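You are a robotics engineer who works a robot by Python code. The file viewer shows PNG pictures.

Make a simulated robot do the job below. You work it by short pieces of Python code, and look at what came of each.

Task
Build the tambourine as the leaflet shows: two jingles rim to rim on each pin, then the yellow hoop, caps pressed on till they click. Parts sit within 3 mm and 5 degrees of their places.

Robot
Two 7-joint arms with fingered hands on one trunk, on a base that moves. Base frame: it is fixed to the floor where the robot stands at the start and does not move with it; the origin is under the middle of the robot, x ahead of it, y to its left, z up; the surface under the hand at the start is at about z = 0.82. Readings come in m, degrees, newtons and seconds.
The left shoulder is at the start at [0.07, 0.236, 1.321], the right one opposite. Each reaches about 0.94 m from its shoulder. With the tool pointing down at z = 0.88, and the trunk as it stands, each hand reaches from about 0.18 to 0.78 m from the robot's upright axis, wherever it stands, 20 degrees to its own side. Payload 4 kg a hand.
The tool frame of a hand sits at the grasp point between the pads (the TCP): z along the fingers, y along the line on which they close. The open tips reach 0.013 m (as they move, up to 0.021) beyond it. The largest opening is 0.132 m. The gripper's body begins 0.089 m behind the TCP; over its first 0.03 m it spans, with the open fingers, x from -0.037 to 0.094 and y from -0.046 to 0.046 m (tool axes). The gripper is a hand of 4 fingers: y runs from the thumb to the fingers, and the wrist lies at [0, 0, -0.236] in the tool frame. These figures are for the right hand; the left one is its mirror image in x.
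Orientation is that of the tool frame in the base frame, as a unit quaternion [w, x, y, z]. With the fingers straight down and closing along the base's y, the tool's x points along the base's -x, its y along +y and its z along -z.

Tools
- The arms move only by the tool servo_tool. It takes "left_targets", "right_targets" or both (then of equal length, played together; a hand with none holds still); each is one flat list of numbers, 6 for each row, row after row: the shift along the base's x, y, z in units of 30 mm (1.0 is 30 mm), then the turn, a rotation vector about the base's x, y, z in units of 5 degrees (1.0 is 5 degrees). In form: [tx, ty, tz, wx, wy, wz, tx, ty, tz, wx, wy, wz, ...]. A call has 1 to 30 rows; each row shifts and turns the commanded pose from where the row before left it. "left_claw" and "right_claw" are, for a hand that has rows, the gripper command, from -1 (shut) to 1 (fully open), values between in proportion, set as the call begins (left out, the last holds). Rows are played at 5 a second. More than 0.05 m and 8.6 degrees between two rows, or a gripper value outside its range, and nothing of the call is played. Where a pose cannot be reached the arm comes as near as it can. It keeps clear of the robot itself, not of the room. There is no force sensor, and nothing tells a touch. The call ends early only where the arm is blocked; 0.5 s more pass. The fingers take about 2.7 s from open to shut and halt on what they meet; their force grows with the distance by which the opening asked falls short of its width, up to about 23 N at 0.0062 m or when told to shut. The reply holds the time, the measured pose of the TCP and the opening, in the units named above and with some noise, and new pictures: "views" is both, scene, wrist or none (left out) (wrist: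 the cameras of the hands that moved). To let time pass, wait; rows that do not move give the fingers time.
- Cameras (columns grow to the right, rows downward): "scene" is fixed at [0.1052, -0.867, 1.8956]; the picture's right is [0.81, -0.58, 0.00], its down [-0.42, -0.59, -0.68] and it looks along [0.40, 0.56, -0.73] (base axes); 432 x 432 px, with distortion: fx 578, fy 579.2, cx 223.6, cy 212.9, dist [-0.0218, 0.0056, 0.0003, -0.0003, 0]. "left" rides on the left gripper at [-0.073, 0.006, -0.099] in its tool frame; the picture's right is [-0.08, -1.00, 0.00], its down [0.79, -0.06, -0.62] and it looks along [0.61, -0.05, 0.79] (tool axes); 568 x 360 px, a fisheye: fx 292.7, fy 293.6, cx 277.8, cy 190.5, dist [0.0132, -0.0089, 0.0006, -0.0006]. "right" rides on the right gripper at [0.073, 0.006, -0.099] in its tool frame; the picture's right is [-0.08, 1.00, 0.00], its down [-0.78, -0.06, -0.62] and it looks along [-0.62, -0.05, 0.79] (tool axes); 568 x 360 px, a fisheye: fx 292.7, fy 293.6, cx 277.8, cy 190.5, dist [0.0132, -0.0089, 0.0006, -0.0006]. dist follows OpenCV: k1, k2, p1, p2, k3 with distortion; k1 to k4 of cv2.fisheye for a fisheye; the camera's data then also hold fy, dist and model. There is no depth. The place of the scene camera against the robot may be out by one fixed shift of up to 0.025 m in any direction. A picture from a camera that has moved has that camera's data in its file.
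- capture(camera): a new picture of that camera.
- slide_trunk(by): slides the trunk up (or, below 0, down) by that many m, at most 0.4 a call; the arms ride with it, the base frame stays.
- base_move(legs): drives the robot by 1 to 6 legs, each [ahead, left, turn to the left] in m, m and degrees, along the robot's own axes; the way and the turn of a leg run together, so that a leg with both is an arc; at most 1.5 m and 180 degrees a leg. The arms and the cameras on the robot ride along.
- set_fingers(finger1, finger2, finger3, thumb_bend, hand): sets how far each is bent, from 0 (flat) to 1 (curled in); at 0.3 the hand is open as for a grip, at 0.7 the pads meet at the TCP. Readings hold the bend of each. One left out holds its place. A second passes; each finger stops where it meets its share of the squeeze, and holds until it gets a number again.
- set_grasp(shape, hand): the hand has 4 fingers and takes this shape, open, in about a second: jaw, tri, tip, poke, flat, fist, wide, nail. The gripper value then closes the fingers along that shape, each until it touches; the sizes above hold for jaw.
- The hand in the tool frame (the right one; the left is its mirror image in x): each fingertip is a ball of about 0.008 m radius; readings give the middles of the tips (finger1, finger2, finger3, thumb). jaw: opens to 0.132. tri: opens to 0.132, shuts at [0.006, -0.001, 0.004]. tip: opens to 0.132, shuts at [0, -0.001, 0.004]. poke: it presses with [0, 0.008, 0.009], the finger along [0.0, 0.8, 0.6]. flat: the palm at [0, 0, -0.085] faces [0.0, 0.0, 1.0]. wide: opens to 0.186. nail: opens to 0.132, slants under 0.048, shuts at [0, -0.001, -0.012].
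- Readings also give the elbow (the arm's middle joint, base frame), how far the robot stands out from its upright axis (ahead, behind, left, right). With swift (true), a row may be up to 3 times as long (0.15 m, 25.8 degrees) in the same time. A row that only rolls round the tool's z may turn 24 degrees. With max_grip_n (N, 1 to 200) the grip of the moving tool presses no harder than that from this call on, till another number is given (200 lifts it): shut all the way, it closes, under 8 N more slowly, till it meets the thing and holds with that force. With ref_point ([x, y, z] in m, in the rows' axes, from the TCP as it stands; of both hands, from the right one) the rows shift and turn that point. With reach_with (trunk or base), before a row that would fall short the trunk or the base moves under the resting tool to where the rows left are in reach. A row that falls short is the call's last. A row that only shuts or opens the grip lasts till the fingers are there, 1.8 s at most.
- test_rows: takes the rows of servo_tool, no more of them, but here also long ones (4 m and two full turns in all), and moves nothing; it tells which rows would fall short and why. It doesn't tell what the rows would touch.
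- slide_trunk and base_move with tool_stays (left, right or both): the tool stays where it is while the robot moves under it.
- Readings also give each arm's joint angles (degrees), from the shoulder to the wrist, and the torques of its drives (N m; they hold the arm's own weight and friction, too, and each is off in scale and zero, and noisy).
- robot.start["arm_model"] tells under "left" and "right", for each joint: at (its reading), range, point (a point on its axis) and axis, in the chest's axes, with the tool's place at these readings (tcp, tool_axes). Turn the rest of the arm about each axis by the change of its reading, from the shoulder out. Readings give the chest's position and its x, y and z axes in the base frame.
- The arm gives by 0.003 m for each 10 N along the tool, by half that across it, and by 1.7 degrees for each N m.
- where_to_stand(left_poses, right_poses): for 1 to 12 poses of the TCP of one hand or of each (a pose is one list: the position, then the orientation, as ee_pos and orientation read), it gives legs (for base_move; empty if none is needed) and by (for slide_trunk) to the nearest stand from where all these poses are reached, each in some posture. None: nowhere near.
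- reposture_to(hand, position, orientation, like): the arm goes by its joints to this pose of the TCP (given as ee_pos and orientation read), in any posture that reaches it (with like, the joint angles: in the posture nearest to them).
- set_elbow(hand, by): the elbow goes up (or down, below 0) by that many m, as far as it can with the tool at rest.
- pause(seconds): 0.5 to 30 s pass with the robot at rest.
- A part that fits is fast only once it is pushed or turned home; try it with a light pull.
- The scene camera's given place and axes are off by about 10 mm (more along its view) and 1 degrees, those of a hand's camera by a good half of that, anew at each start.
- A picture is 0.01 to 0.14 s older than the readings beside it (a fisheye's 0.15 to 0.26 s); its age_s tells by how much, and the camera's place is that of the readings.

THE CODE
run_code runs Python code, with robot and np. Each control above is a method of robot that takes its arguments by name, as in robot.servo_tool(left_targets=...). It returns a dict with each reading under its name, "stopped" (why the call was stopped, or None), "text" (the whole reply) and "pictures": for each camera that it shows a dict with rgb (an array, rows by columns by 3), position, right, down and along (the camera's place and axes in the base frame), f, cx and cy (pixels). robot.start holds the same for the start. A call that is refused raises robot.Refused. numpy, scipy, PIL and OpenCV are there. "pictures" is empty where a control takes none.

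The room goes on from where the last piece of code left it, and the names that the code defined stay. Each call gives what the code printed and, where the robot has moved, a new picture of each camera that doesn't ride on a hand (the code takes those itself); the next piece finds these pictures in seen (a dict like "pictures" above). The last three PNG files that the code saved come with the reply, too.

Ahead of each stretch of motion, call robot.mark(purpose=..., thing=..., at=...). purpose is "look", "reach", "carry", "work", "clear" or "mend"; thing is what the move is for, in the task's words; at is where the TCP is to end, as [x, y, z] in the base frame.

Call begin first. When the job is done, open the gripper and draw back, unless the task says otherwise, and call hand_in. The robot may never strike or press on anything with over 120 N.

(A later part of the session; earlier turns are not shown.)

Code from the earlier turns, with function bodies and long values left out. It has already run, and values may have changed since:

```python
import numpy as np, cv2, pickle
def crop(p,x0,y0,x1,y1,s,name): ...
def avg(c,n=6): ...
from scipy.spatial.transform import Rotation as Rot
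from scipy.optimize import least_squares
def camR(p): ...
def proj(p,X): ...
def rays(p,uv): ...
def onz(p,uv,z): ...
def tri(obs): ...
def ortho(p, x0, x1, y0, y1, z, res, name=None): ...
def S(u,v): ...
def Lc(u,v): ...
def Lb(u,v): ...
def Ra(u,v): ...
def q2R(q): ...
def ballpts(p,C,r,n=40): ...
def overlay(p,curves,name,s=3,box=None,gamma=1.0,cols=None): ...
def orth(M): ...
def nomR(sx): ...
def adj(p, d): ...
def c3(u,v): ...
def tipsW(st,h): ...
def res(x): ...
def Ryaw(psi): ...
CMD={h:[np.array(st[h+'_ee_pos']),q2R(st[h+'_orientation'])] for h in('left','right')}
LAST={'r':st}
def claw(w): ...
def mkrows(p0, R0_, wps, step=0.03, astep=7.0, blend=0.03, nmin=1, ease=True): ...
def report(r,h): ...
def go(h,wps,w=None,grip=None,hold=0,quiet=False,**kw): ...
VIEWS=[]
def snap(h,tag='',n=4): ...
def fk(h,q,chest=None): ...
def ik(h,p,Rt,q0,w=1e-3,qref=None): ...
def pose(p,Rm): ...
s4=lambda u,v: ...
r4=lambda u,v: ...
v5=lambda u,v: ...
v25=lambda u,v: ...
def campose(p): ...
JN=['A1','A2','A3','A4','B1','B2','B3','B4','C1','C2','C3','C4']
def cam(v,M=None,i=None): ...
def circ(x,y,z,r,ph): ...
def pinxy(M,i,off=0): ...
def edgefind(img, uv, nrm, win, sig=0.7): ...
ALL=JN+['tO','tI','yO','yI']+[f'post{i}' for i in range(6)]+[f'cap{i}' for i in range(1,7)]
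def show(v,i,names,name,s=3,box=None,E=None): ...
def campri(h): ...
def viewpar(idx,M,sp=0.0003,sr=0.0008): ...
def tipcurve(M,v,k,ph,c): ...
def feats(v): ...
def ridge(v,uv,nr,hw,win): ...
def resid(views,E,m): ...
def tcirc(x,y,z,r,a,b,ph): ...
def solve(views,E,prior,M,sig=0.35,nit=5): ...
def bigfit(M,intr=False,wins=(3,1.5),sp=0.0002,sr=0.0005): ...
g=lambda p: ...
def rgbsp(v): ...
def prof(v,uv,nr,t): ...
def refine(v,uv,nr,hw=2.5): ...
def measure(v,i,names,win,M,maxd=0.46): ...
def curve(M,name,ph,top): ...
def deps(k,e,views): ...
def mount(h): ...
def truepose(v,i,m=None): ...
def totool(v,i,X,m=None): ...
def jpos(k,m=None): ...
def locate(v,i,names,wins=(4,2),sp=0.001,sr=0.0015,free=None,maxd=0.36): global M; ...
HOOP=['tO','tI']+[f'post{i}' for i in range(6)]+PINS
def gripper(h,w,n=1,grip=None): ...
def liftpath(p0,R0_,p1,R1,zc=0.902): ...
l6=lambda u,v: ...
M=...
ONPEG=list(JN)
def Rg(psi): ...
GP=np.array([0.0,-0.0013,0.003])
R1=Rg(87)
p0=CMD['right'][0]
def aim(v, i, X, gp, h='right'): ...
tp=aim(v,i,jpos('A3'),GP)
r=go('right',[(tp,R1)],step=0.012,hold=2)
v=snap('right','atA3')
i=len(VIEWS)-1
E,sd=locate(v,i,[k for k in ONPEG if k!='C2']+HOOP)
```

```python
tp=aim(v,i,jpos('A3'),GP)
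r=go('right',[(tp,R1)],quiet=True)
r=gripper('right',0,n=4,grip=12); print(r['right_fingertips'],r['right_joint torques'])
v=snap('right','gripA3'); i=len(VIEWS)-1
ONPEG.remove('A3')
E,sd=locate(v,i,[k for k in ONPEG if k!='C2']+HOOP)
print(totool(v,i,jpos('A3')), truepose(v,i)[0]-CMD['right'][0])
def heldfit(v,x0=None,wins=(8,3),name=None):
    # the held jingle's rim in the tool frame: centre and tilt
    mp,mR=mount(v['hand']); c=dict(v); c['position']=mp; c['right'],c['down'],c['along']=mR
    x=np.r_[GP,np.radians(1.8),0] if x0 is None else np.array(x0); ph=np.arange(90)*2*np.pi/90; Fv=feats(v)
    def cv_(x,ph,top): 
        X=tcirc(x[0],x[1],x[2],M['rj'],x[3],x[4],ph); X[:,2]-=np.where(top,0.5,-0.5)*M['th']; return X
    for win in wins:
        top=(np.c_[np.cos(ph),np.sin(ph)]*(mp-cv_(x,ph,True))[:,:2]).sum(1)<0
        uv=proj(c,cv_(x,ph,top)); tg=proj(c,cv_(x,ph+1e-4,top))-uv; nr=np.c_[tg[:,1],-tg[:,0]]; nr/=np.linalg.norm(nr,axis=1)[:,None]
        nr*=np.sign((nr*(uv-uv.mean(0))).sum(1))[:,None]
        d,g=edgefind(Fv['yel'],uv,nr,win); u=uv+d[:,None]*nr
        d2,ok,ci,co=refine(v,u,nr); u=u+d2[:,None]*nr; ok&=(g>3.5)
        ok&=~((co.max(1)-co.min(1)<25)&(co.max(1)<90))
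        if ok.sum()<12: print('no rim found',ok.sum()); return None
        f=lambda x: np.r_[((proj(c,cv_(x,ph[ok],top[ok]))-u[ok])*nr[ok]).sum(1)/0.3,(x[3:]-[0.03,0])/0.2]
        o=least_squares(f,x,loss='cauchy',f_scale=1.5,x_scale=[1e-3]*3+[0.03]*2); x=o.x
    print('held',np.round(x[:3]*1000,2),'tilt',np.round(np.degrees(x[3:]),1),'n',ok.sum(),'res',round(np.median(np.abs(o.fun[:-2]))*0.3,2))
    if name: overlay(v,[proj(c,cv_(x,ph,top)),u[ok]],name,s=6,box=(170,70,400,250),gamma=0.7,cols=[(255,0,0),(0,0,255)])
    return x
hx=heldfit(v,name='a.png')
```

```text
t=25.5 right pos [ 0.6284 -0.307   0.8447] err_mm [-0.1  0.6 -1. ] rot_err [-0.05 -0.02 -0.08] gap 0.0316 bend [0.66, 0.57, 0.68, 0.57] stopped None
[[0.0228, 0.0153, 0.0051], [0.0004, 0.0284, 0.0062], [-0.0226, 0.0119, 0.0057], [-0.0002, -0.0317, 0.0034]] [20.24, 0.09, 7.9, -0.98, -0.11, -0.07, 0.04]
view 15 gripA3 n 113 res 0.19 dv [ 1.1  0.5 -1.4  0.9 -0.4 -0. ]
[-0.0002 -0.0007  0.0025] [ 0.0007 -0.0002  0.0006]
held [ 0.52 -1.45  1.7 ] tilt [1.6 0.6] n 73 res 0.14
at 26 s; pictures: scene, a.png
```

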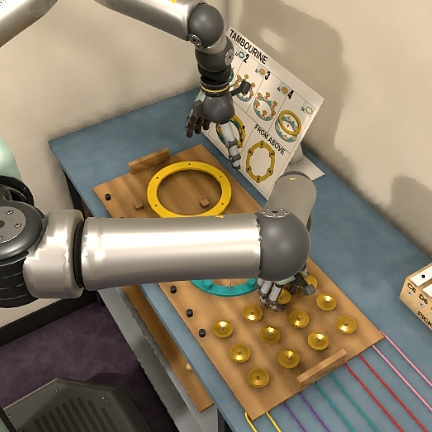

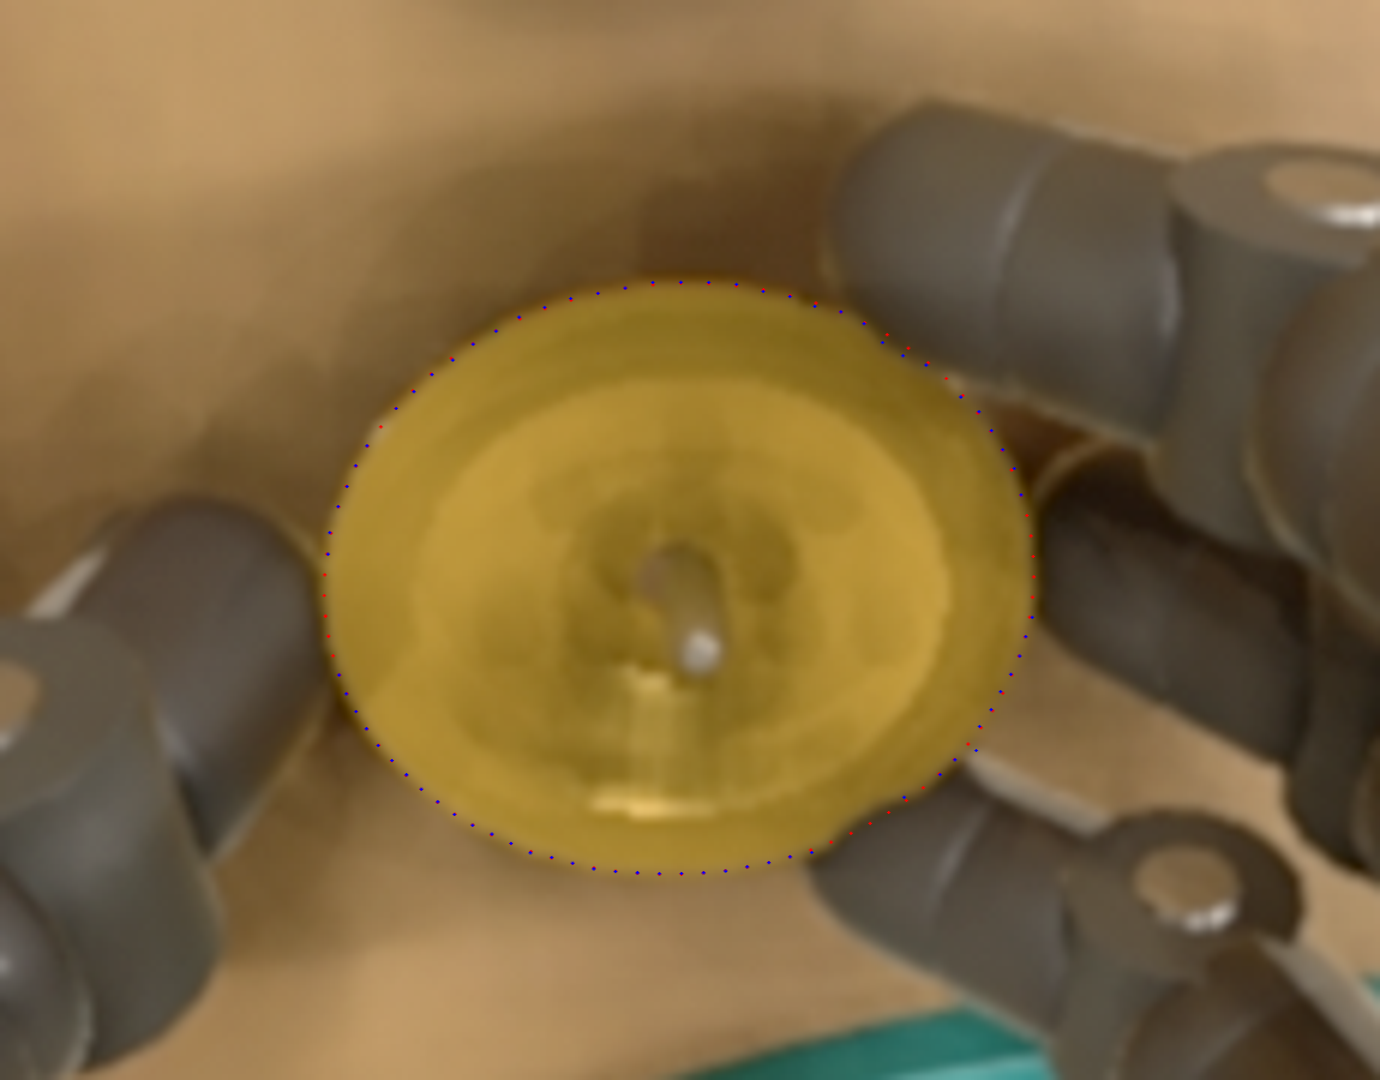

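```python
px=pinxy(M,0)
robot.mark(purpose='carry',thing='lower jingle 1',at=[float(px[0]),float(px[1]),0.853])
p0=CMD['right'][0]
r=go('right',[(p0+[0,0,0.024],R1)],step=0.007,hold=1); print(r['right_fingertips'])
v=snap('right','liftA3'); i=len(VIEWS)-1
hx=heldfit(v,name='a.png')
```

```text
t=27.2 right pos [ 0.628  -0.3088  0.8689] err_mm [-0.5 -1.2 -0.8] rot_err [-0.05 -0.02 -0.08] gap 0.0081 bend [0.72, 0.66, 0.72, 0.65] stopped None
[[0.0228, 0.0038, 0.0054], [0.0001, 0.0145, 0.0053], [-0.0229, 0.004, 0.0046], [-0.0008, -0.0183, 0.0027]]
no rim found 3
at 27 s; pictures: scene
```

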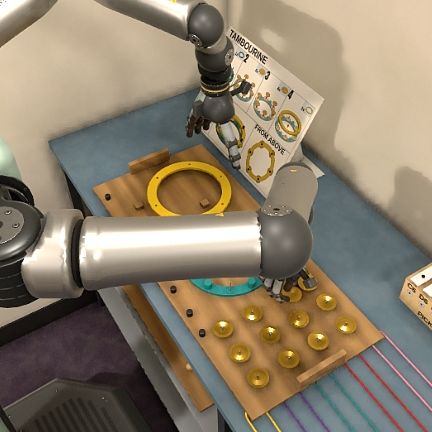

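```python
crop(v,0,0,568,360,3,'a.png')
v=snap('right','liftA3b'); i=len(VIEWS)-1
crop(v,0,0,568,360,3,'b.png')
S3=avg('scene'); crop(S3,230,240,350,350,10,'c.png')
```

```text
at 27 s; pictures: a.png, b.png, c.png
```

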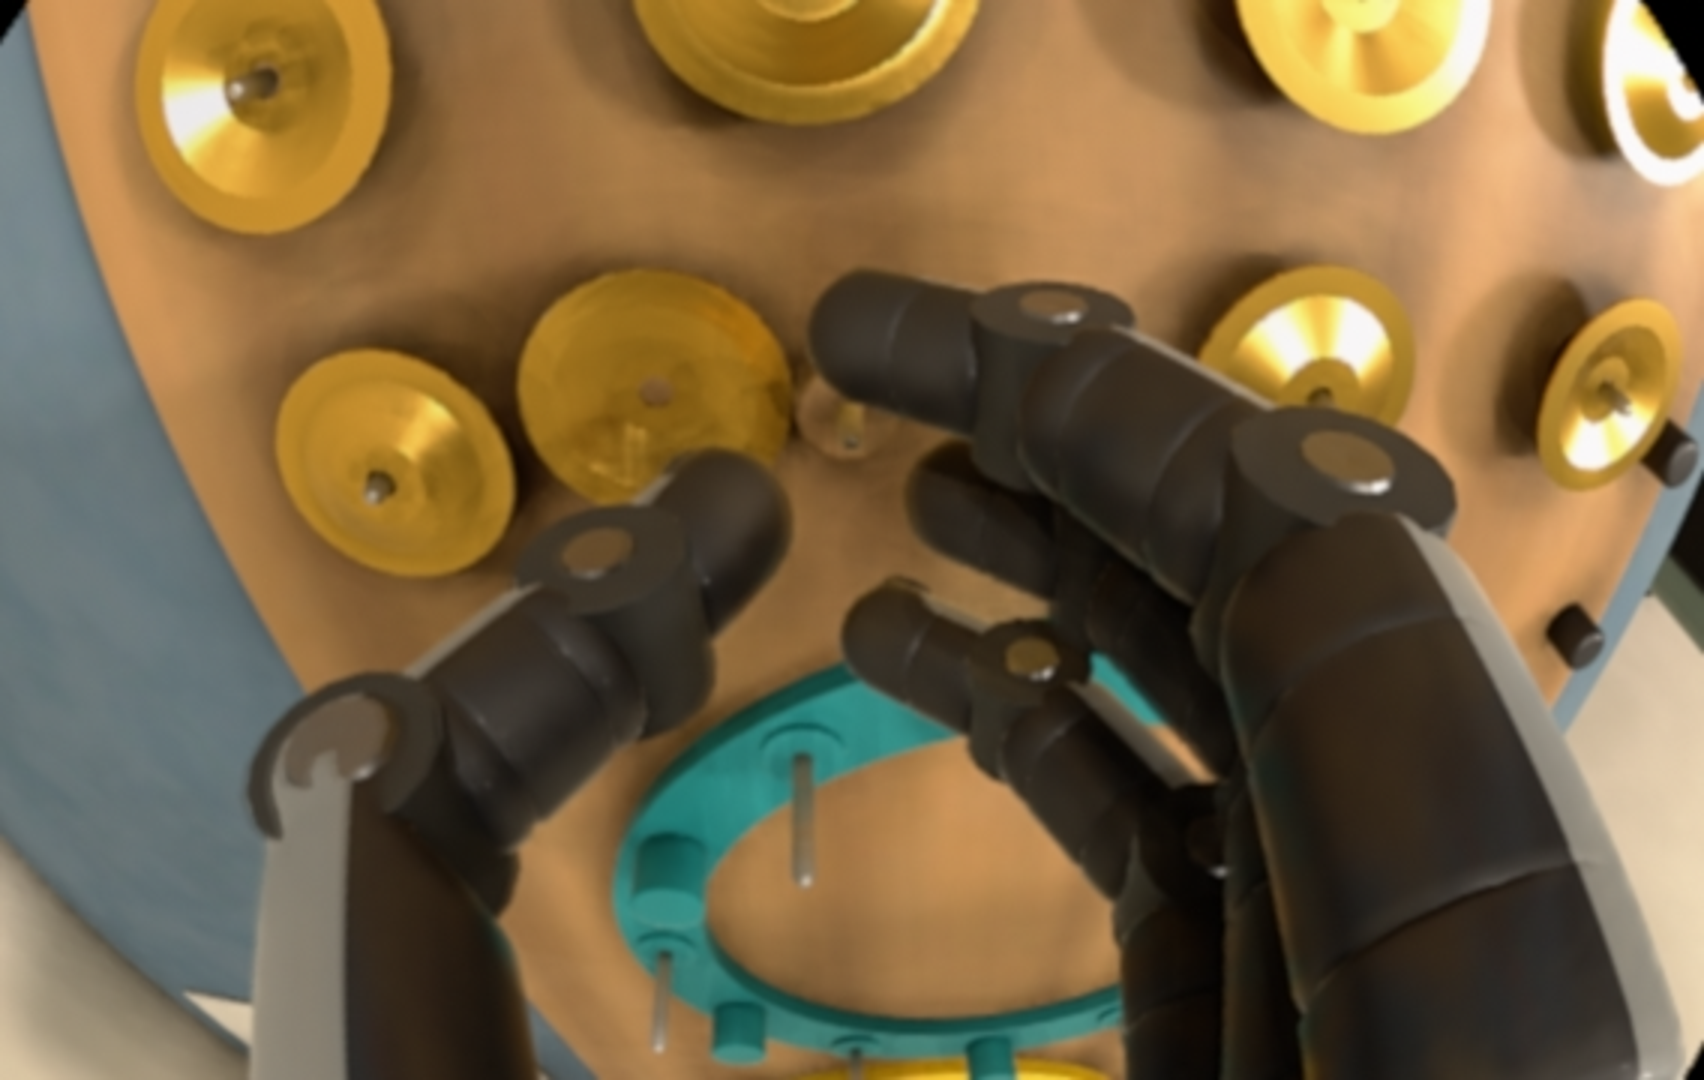

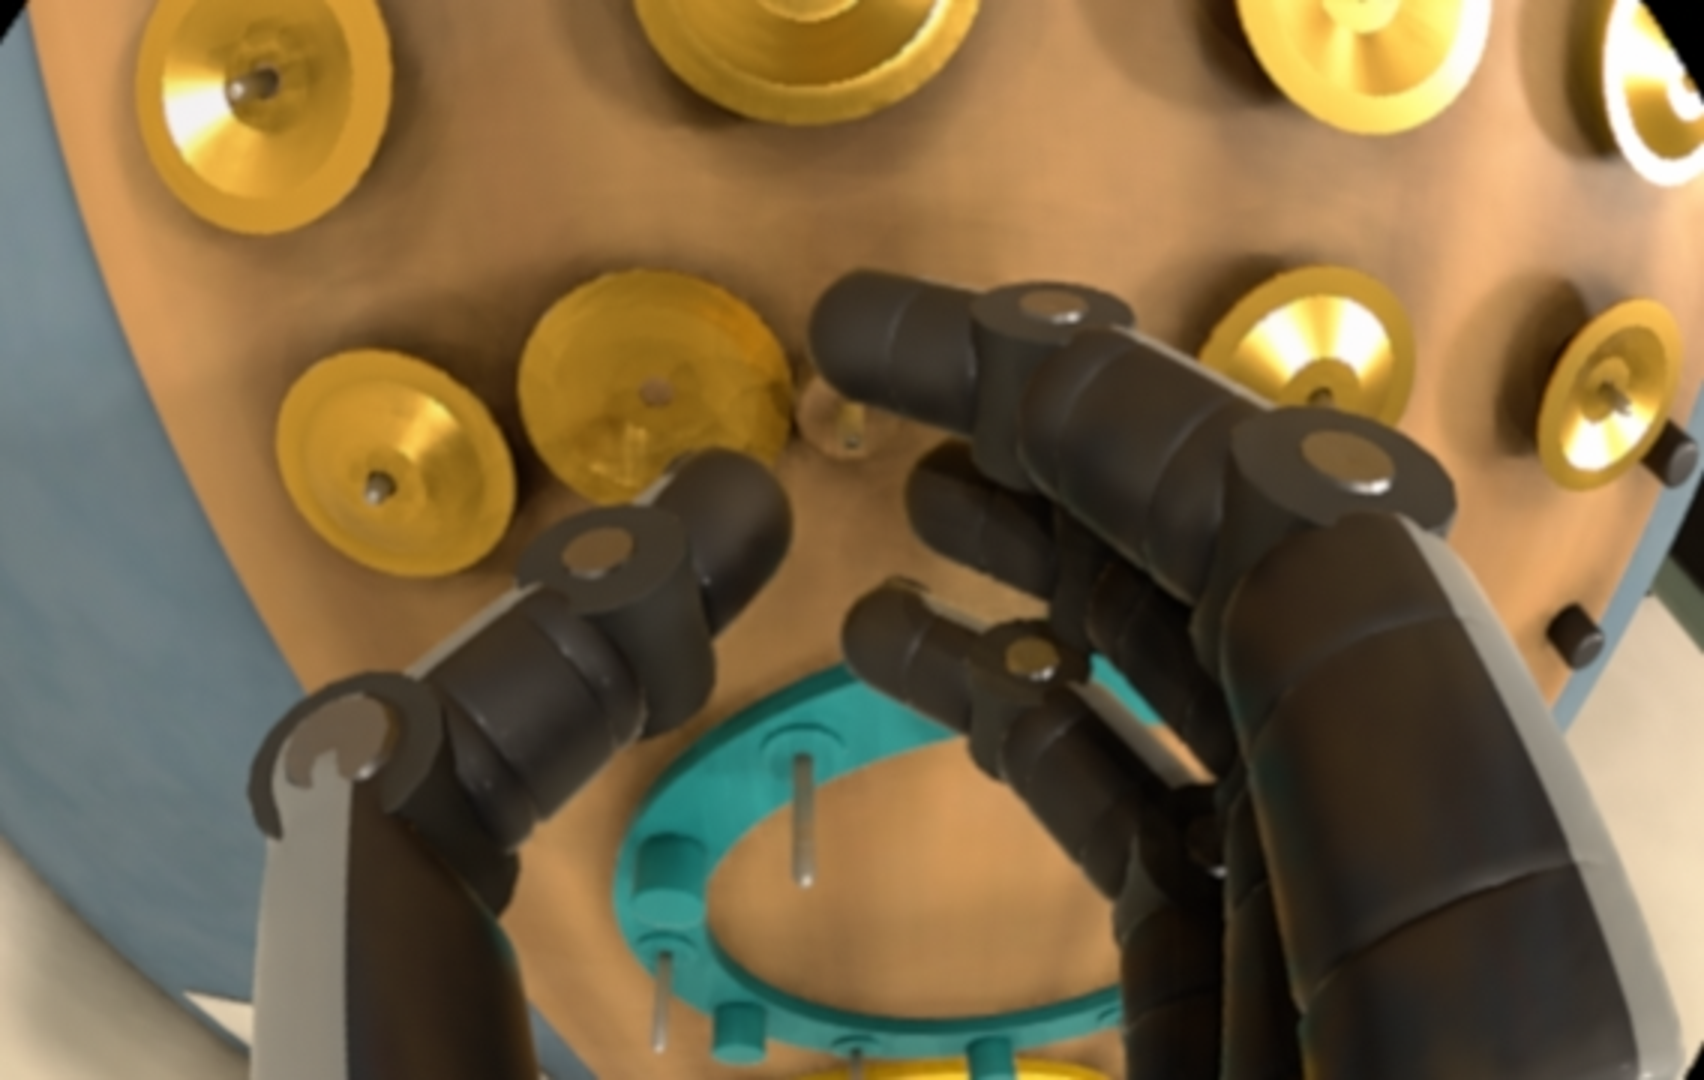

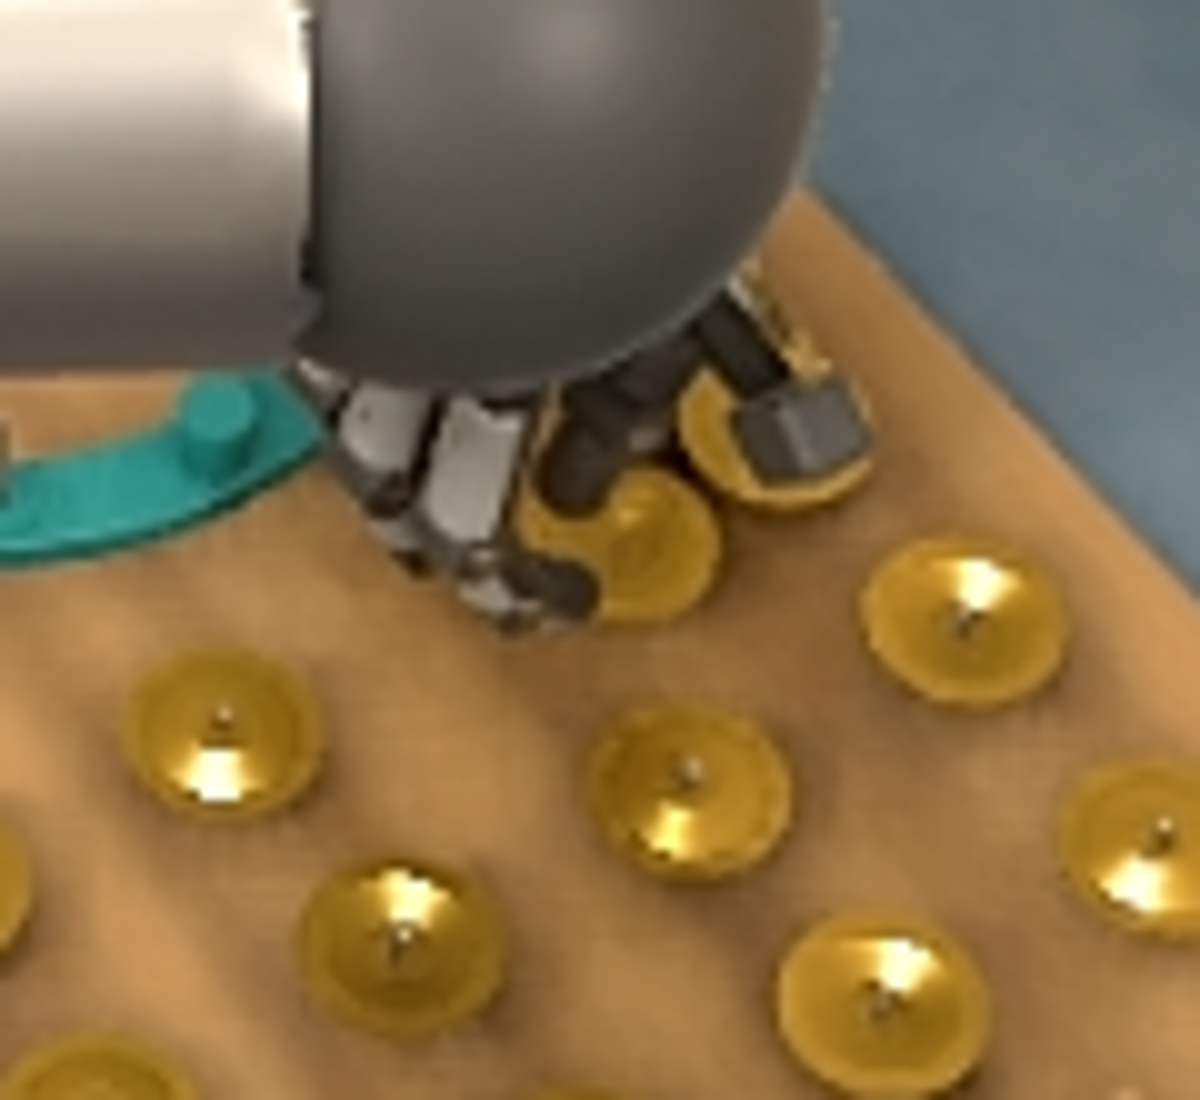

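```python
robot.mark(purpose='mend',thing='lower jingle 1',at=[float(x) for x in jpos('B2')+[0,0,0.004]])
R1=Ryaw(87); tp=jpos('B2')+[0,0,0.05]
p0=CMD['right'][0]
r=go('right',[([p0[0]-0.01,p0[1]-0.008,0.894],R1),(tp,R1)],w=0.056,blend=0.02)
r=robot.set_grasp(shape='tip',hand='right'); LAST['r']=r; report(r,'right'); print(r['right_fingertips'])
v=snap('right','tipopen'); i=len(VIEWS)-1
crop(v,0,0,568,360,3,'a.png')
```

```text
t=29.0 right pos [ 0.5513 -0.3717  0.8929] err_mm [ 0.8 -1.9 -0.9] rot_err [ 0.01  0.32 -0.08] gap 0.0549 bend [0.54, 0.53, 0.54, 0.54] stopped None
t=29.9 right pos [ 0.551  -0.3718  0.893 ] err_mm [ 0.5 -2.  -0.8] rot_err [ 0.01  0.32 -0.08] gap 0.132 bend [0.05, 0.31, 0.05, 0.31] stopped None
[[0.0237, 0.0978, -0.009], [-0.0008, 0.0725, 0.0063], [-0.0225, 0.0993, -0.0094], [0.0007, -0.0732, 0.005]]
at 30 s; pictures: scene, a.png
```

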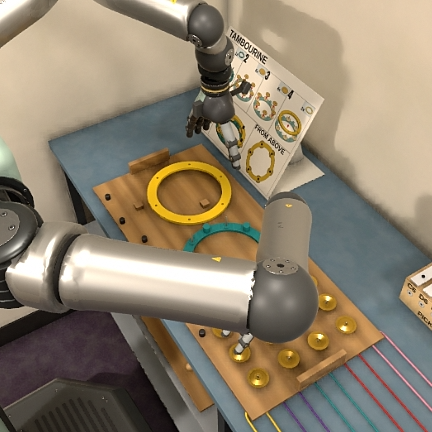

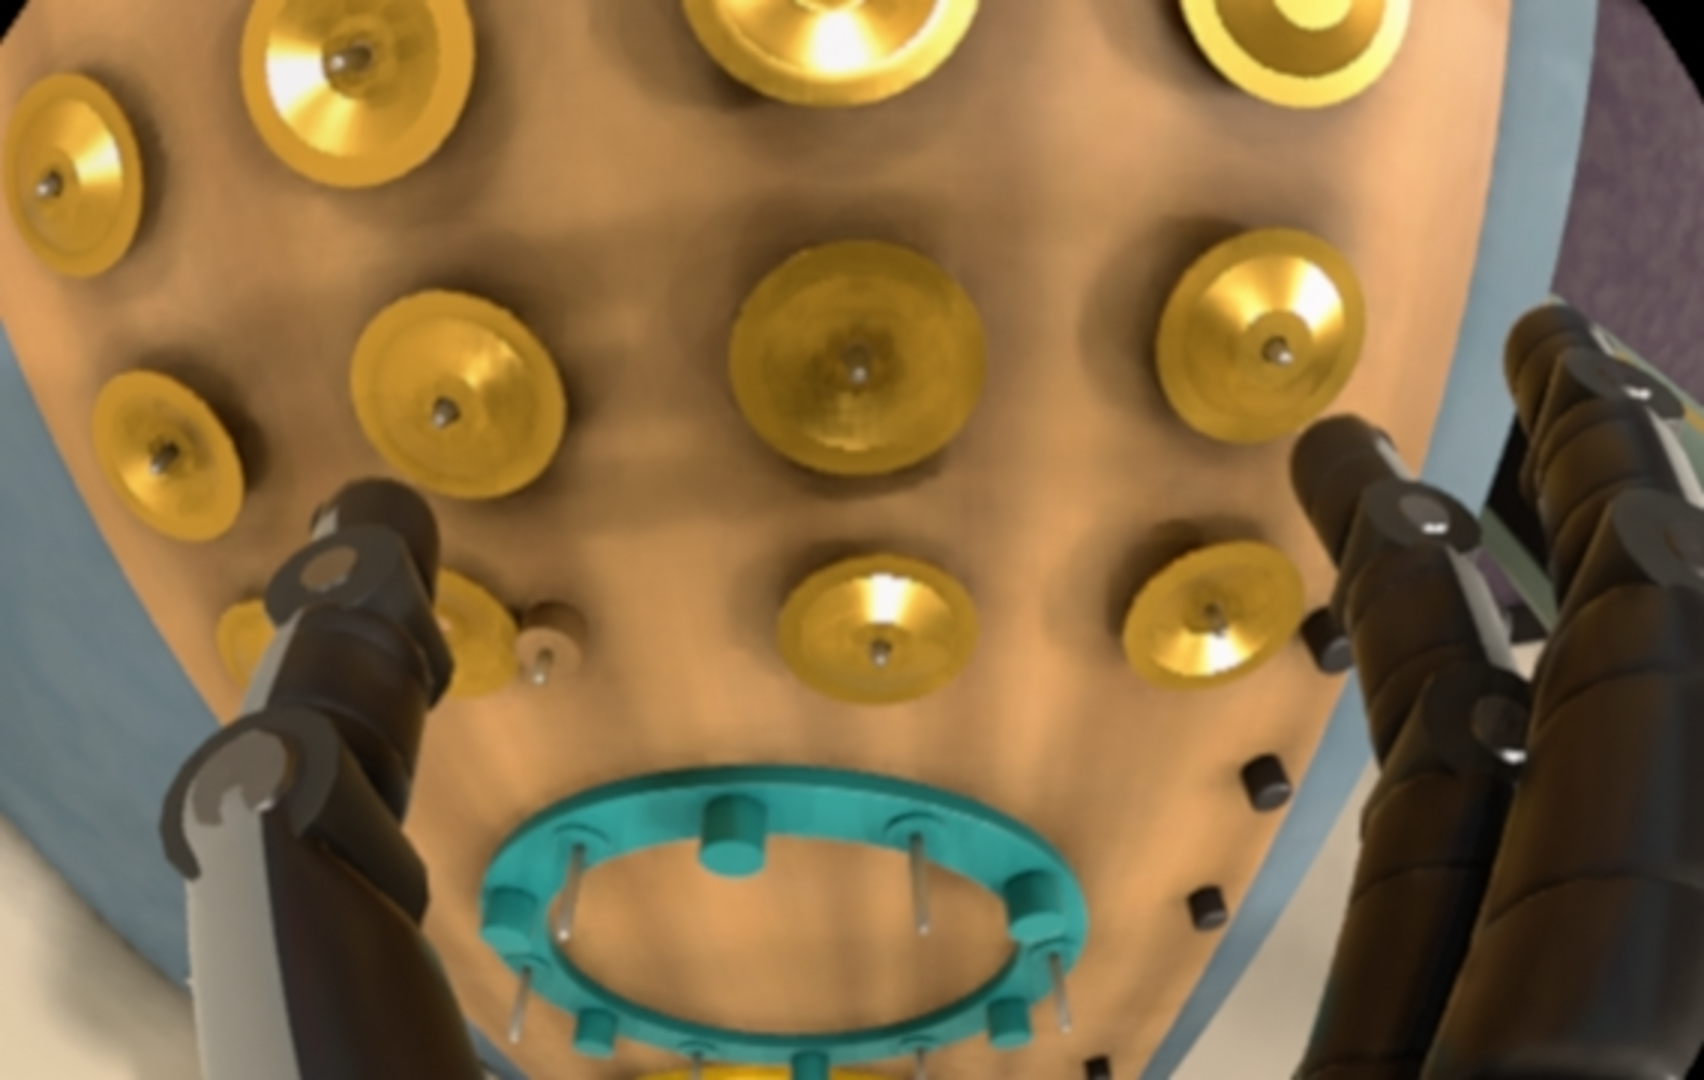

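```python
GP=np.array([0.0,0.0,0.005])
tp=jpos('B2')-R1@GP
rows=np.vstack([mkrows(*CMD['right'],[(tp+[0,0,0.022],R1)],nmin=7,ease=False),mkrows(tp+[0,0,0.022],R1,[(tp,R1)],step=0.012),np.zeros((2,6))])
r=robot.servo_tool(right_targets=[float(x) for x in rows.ravel()],right_claw=claw(0.054)); LAST['r']=r; CMD['right']=[tp,R1]; report(r,'right'); print(r['right_fingertips'])
v=snap('right','atB2'); i=len(VIEWS)-1
E,sd=locate(v,i,[k for k in ONPEG if k!='C2']+HOOP)
print(totool(v,i,jpos('B2')), truepose(v,i)[0]-CMD['right'][0])
hx=heldfit(v,x0=np.r_[totool(v,i,jpos('B2')),0,0],wins=(3,2))
def ballshow(v,name,s=7,box=(170,70,400,250)):
    mp,mR=mount(v['hand']); c=dict(v); c['position']=mp; c['right'],c['down'],c['along']=mR
    overlay(v,[proj(c,ballpts(c,f,0.01 if k==3 else 0.008)) for k,f in enumerate(v['tips'])]+[proj(c,v['tips'])],name,s=s,box=box,gamma=0.55)
ballshow(v,'a.png')
```

```text
t=32.8 right pos [ 0.5502 -0.3699  0.8488] err_mm [-0.3 -0.1  0. ] rot_err [ 0.01  0.32 -0.08] gap 0.0539 bend [0.06, 0.54, 0.04, 0.53] stopped None
[[0.0233, 0.0973, -0.0072], [-0.0003, 0.0357, 0.0052], [-0.0225, 0.0993, -0.0094], [-0.0007, -0.0366, 0.004]]
view 19 atB2 n 218 res 0.16 dv [ 0.7 -0.4 -1.7  1.   0.7 -2. ]
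[-0.0006  0.0013  0.0055] [ 0.0013 -0.0007  0.0005]
held [-0.28  1.4   5.04] tilt [0.2 0.1] n 90 res 0.09
at 33 s; pictures: scene, a.png
```

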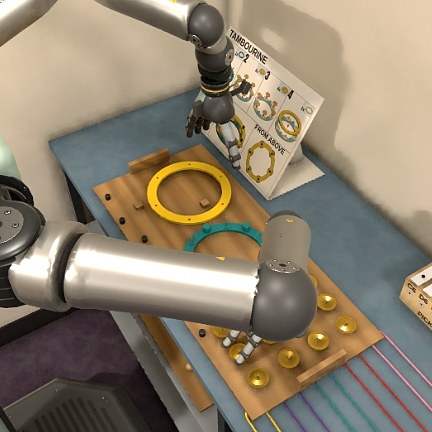

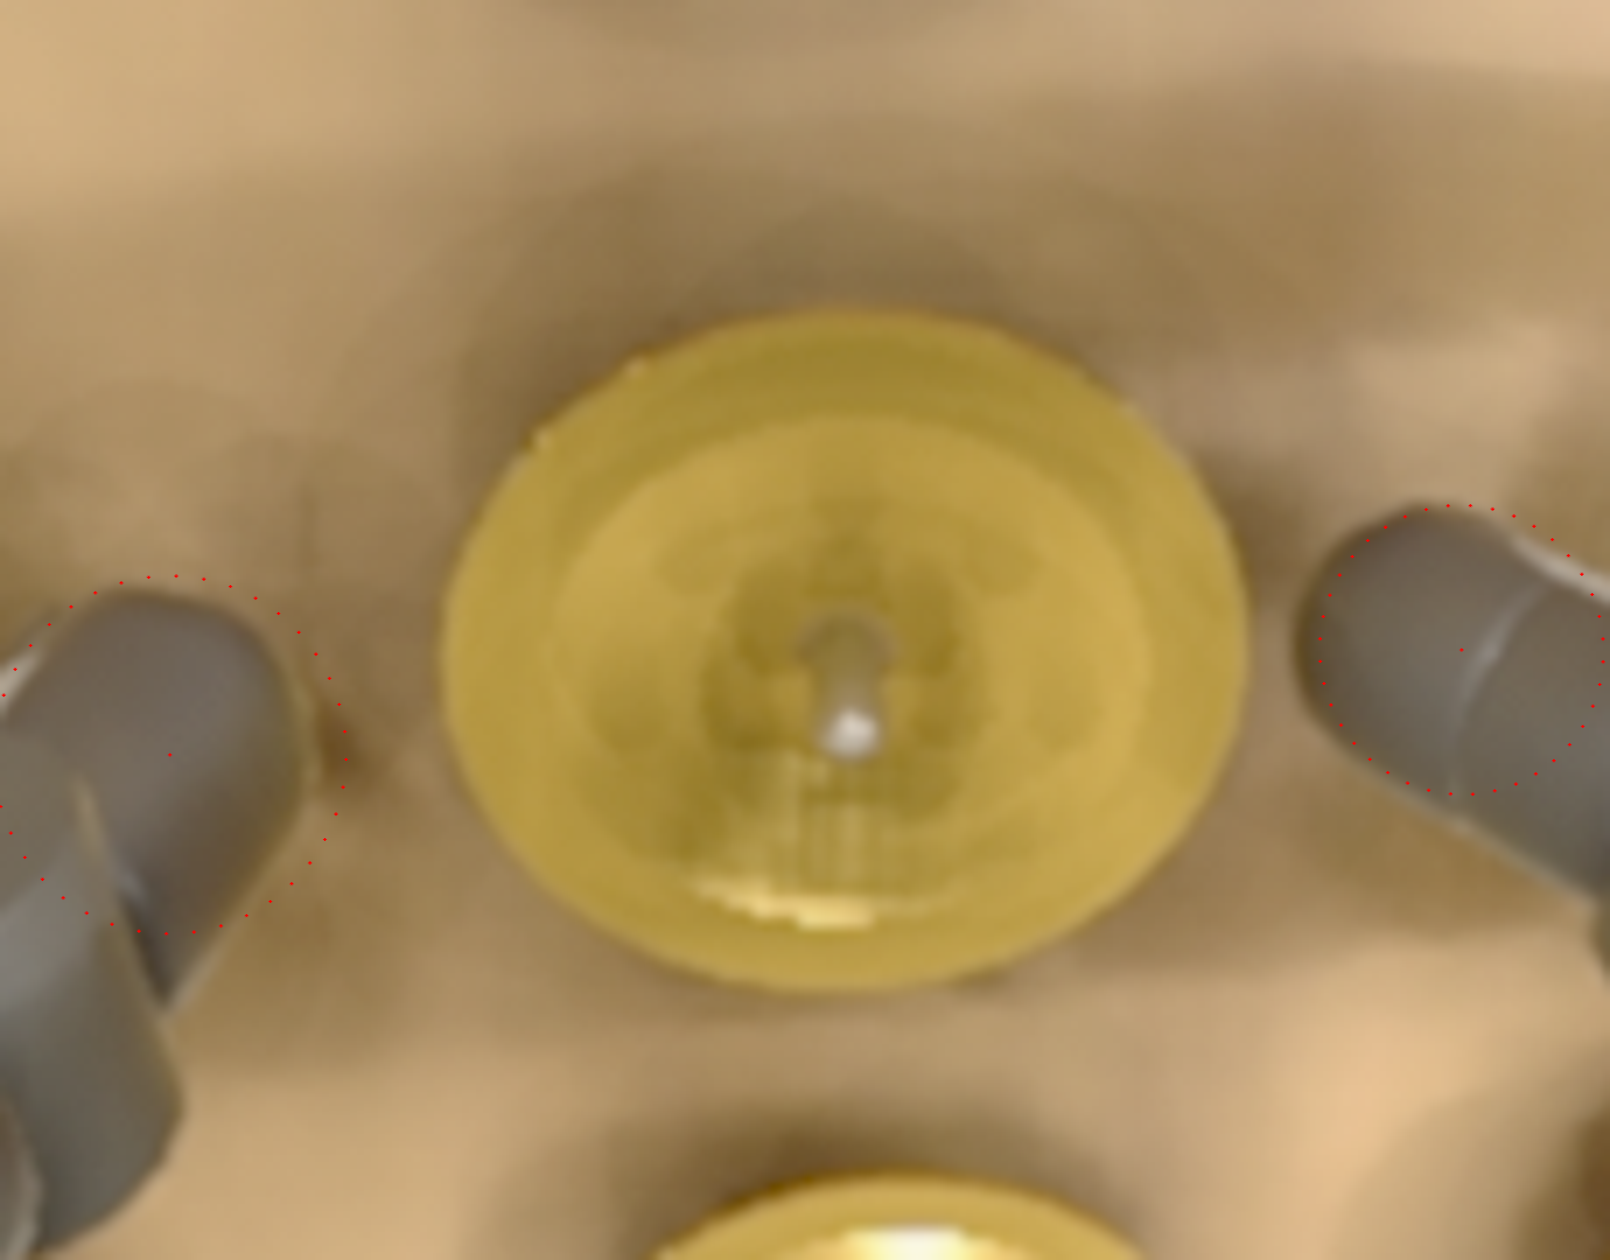

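```python
GP=np.array([0.0,-0.0011,0.0036]); R1=Rg(87)
def aim2(hx,gp,Rnew,h='right'):
    return CMD[h][0]+CMD[h][1]@hx[:3]-Rnew@gp
tp=aim2(hx,GP,R1)
r=go('right',[(tp,R1)],quiet=True)
r=gripper('right',0.039,n=4,grip=3); print(r['right_fingertips'])
v=snap('right','gripB2'); i=len(VIEWS)-1
ONPEG.remove('B2')
E,sd=locate(v,i,[k for k in ONPEG if k!='C2']+HOOP)
print(totool(v,i,jpos('B2')), truepose(v,i)[0]-CMD['right'][0])
hx=heldfit(v,wins=(4,2))
ballshow(v,'a.png')
```

```text
t=35.4 right pos [ 0.5478 -0.3704  0.8468] err_mm [-0.3 -1.  -0.6] rot_err [ 0.2   0.22 -0.16] gap 0.0409 bend [0.1, 0.58, 0.13, 0.57] stopped None
[[0.0235, 0.0938, -0.0044], [-0.0002, 0.0288, 0.005], [-0.0227, 0.0911, -0.0027], [0.0006, -0.0317, 0.0038]]
view 20 gripB2 n 182 res 0.13 dv [-0.6  0.2 -0.2  0.  -1.4 -0.9]
[-0.0007 -0.0015  0.0043] [ 0.0009 -0.001   0.0007]
held [ 0.18 -1.53  3.63] tilt [1.7 0.3] n 82 res 0.13
at 35 s; pictures: scene, a.png
```

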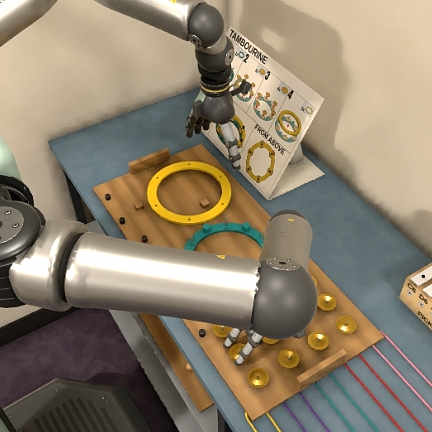

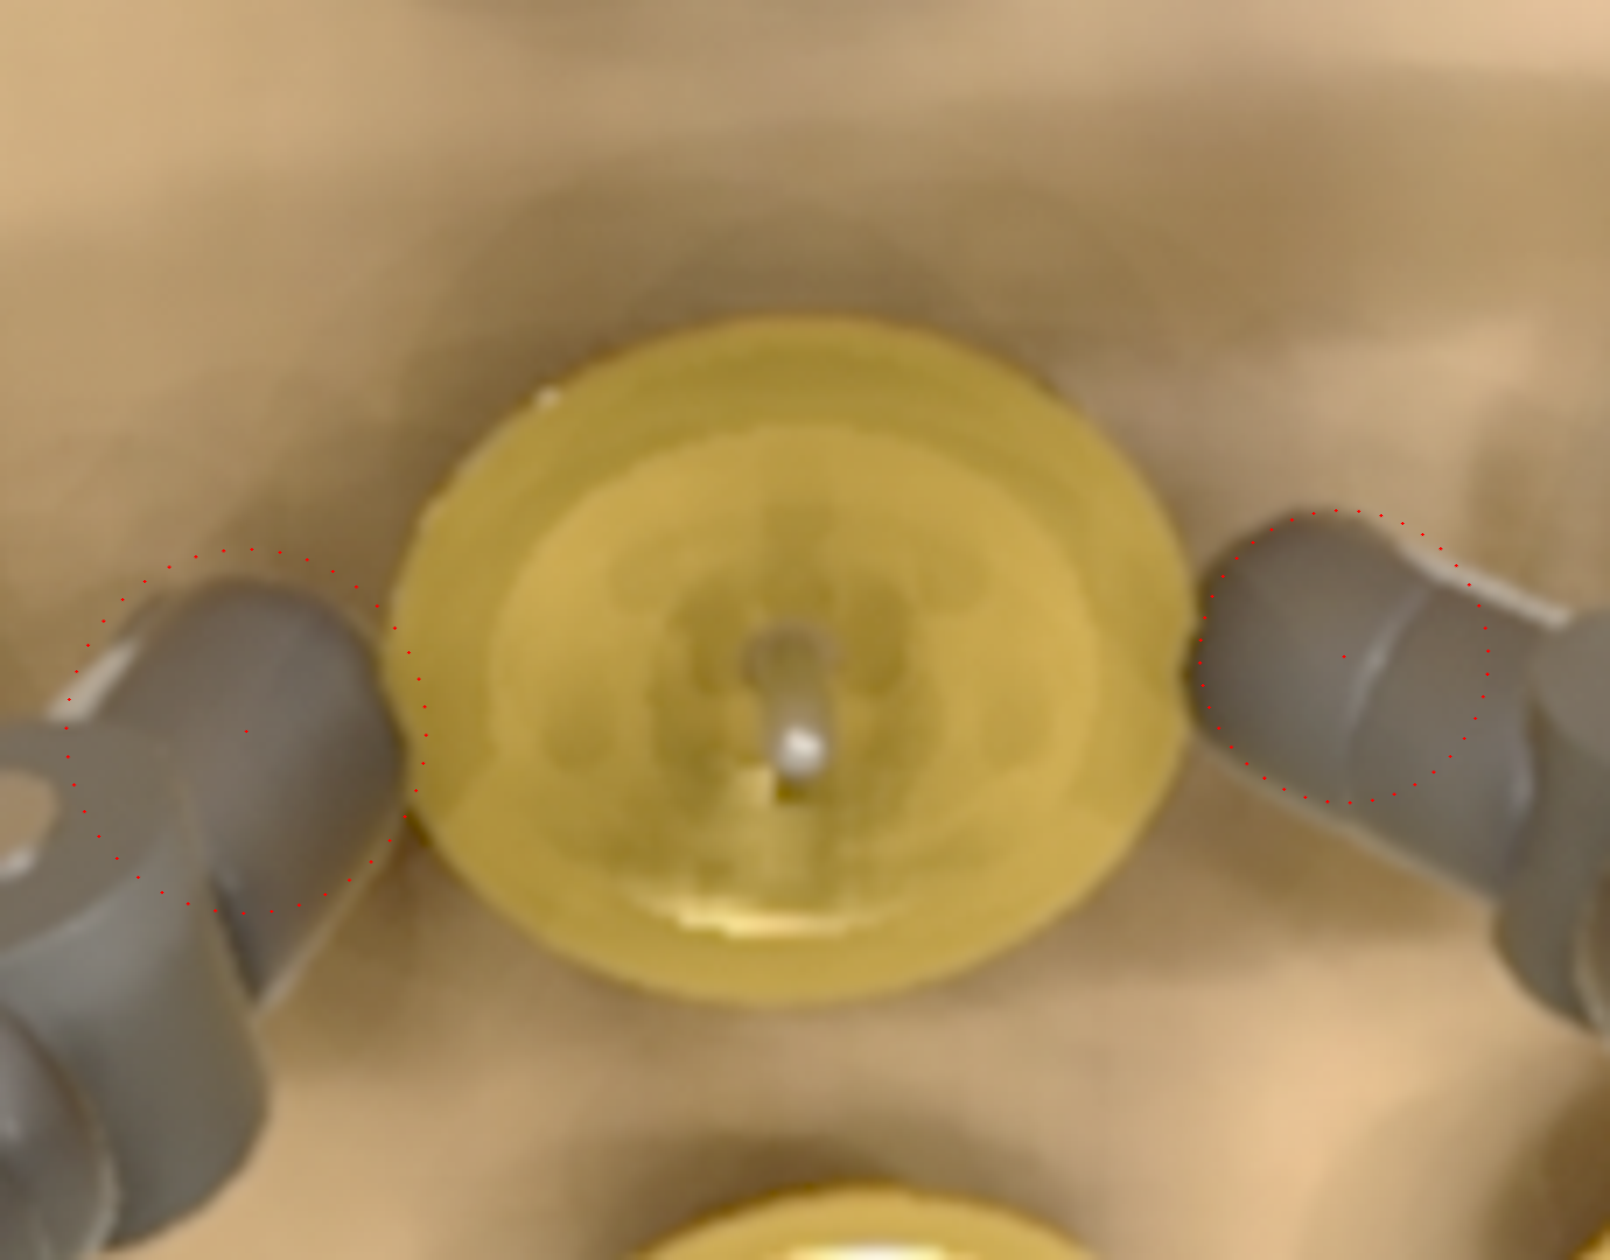

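```python
p0=CMD['right'][0]
r=go('right',[(p0+[0,0,0.004],R1)],hold=3); print(r['right_fingertips'])
v=snap('right','liftB2'); i=len(VIEWS)-1
hx=heldfit(v,wins=(8,3,2))
ballshow(v,'a.png',s=5)
r=robot.pause(seconds=1.5); LAST['r']=r; report(r,'right')
v=snap('right','liftB2b'); i=len(VIEWS)-1
hx=heldfit(v,wins=(8,3,2))
ballshow(v,'b.png',s=5)
```

```text
t=36.5 right pos [ 0.5492 -0.37    0.8508] err_mm [ 1.1 -0.6 -0.6] rot_err [ 0.2   0.22 -0.16] gap 0.0409 bend [0.12, 0.58, 0.15, 0.57] stopped None
[[0.0236, 0.0919, -0.0041], [-0.0002, 0.0288, 0.005], [-0.0236, 0.0901, -0.004], [0.0006, -0.0317, 0.0038]]
held [ 0.03 -1.51  3.76] tilt [1.7 0.1] n 81 res 0.13
t=38.0 right pos [ 0.5492 -0.37    0.8508] err_mm [ 1.1 -0.6 -0.6] rot_err [ 0.2   0.22 -0.16] gap 0.0409 bend [0.14, 0.58, 0.15, 0.57] stopped None
held [ 0.06 -1.51  3.74] tilt [1.7 0.1] n 80 res 0.13
at 38 s; pictures: scene, a.png, b.png
```

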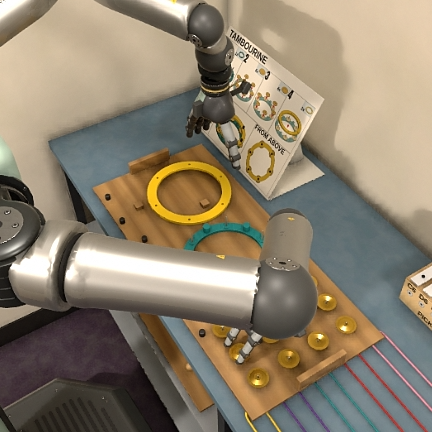

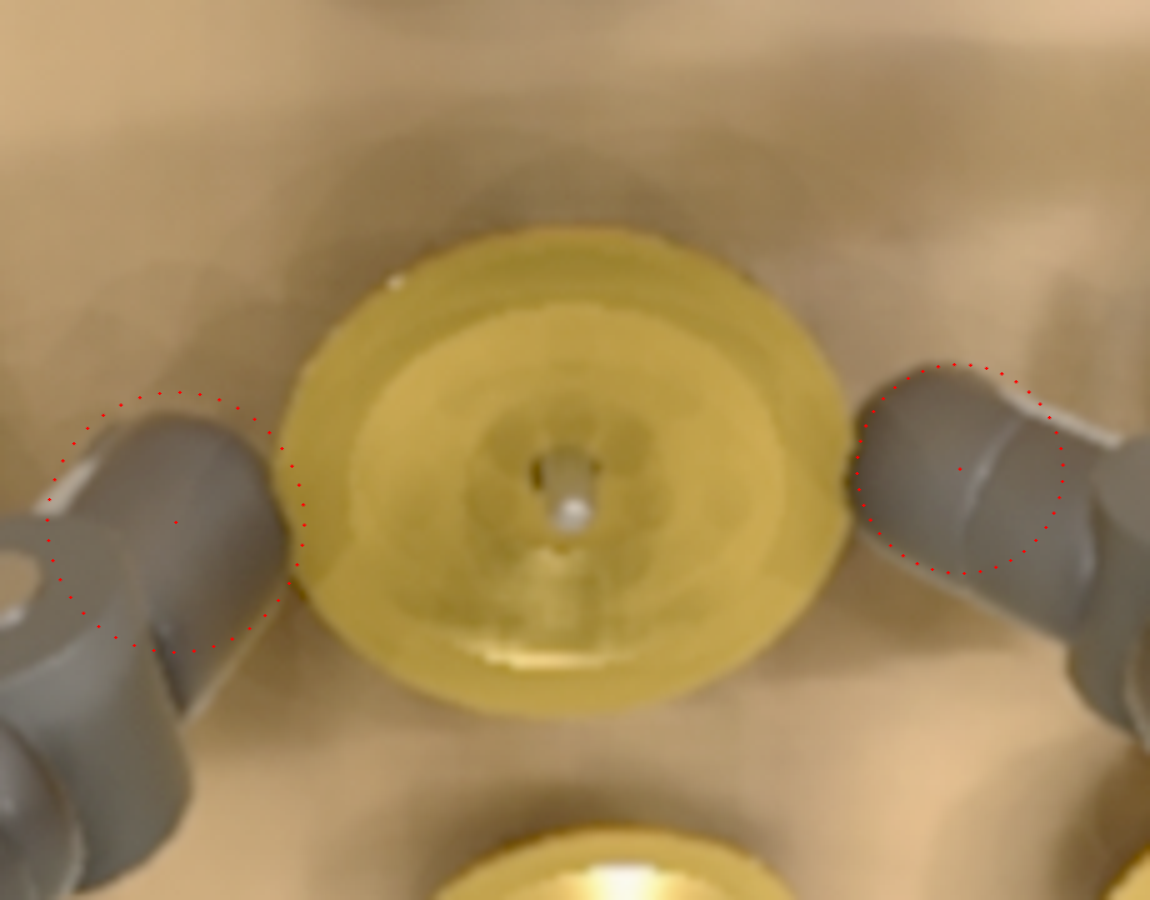

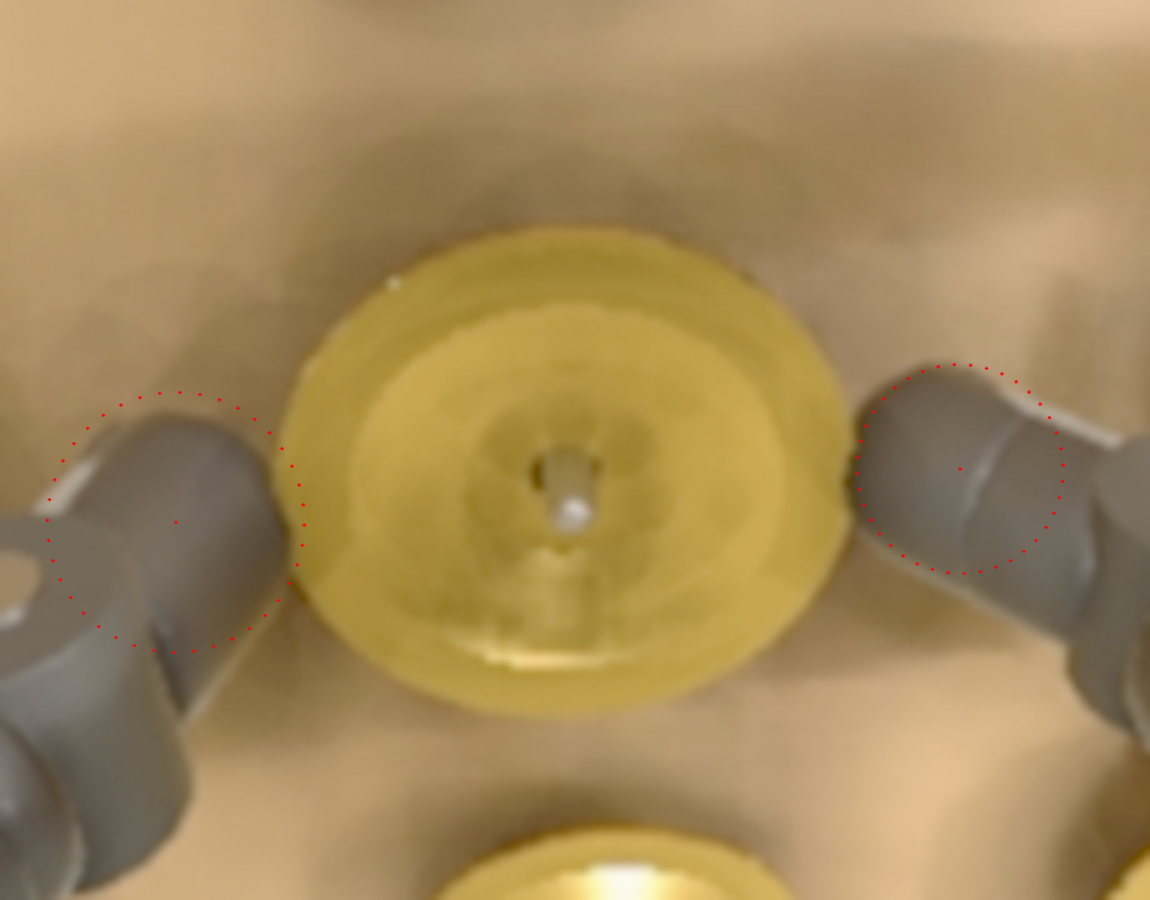

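```python
def play(h,rows,end,w=None,grip=None,hold=0,quiet=False):
    rows=np.vstack(list(rows)+([np.zeros((hold,6))] if hold else []))
    a={h+'_targets':[float(x) for x in rows.ravel()]}
    if w is not None: a[h+'_claw']=claw(w)
    if grip is not None: a['max_grip_n']=grip
    r=robot.servo_tool(**a); CMD[h]=[np.array(end[0],float),end[1]]; LAST['r']=r
    if not quiet: report(r,h)
    return r
def carry(tp,R1,zc=0.90,h='right',lift=0.014,hold=2):
    p0,R0_=CMD[h]; pl=p0+[0,0,lift]
    a=mkrows(p0,R0_,[(pl,R0_)],step=0.0075,ease=False)
    b=mkrows(pl,R0_,[([p0[0],p0[1],zc],R0_),([tp[0],tp[1],zc],R1),(tp,R1)],step=0.03,blend=0.025)
    return play(h,[a,b],(tp,R1),hold=hold)
def hoopfit(v,i,extra=[],wins=(5,2,1.5)):
    global M
    m0=dict(M)
    for win in wins:
        pr=viewpar([i],M,0.001,0.0012)
        E=measure(v,i,HOOP+extra,win,M,0.33); M,sd,e=solve(VIEWS,E,pr,M)
    print('view',i,v['tag'],'n',sum(len(x[2]) for x in E),'res',round(e,2),'dv',np.round(np.array([M[f'v{i}_{k}'] for k in range(6)])*1000,1),'true-cmd',np.round((truepose(v,i)[0]-CMD[v['hand']][0])*1000,1))
    return E
def holeoff(v,i,hx,k,dish=True):
    t,Rt=truepose(v,i); n=Rot.from_rotvec([hx[3],hx[4],0]).as_matrix()[:,2]
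    hole=t+Rt@(hx[:3]+n*(0.0045 if dish else -0.0045)); d=pinxy(M,k)-hole[:2]
    print('pin-hole mm',np.round(d*1000,2),'hole z',round(hole[2],4)); return d,hole
px=pinxy(M,3); tp=np.array([*px,0.884])-R1@hx[:3]
robot.mark(purpose='carry',thing='lower jingle 1',at=[float(tp[0]),float(tp[1]),0.851])
r=carry(tp,R1,lift=0.012); print(r['right_fingertips'])
v=snap('right','hover_p3'); i=len(VIEWS)-1
hx=heldfit(v,wins=(8,3,2))
E=hoopfit(v,i,['cap4','bN'])
d,hole=holeoff(v,i,hx,3)
show(v,i,ALL,'a.png',s=3,E=E);
```

```text
t=41.1 right pos [ 0.5068 -0.1374  0.8867] err_mm [ 1.8  0.  -1.1] rot_err [ 0.12  0.31 -0.16] gap 0.041 bend [0.14, 0.58, 0.15, 0.57] stopped None
[[0.0228, 0.0906, -0.004], [-0.0002, 0.0288, 0.005], [-0.0236, 0.0901, -0.004], [0.0006, -0.0317, 0.0038]]
held [-0.06 -1.58  3.95] tilt [ 2.4 -0.2] n 82 res 0.13
view 23 hover_p3 n 63 res 0.21 dv [ 0.9  0.5 -0.1  0.5 -1.2  1.2] true-cmd [-0.2  0.2 -0.3]
pin-hole mm [ 0.13 -0.31] hole z 0.879
at 41 s; pictures: scene, a.png
```

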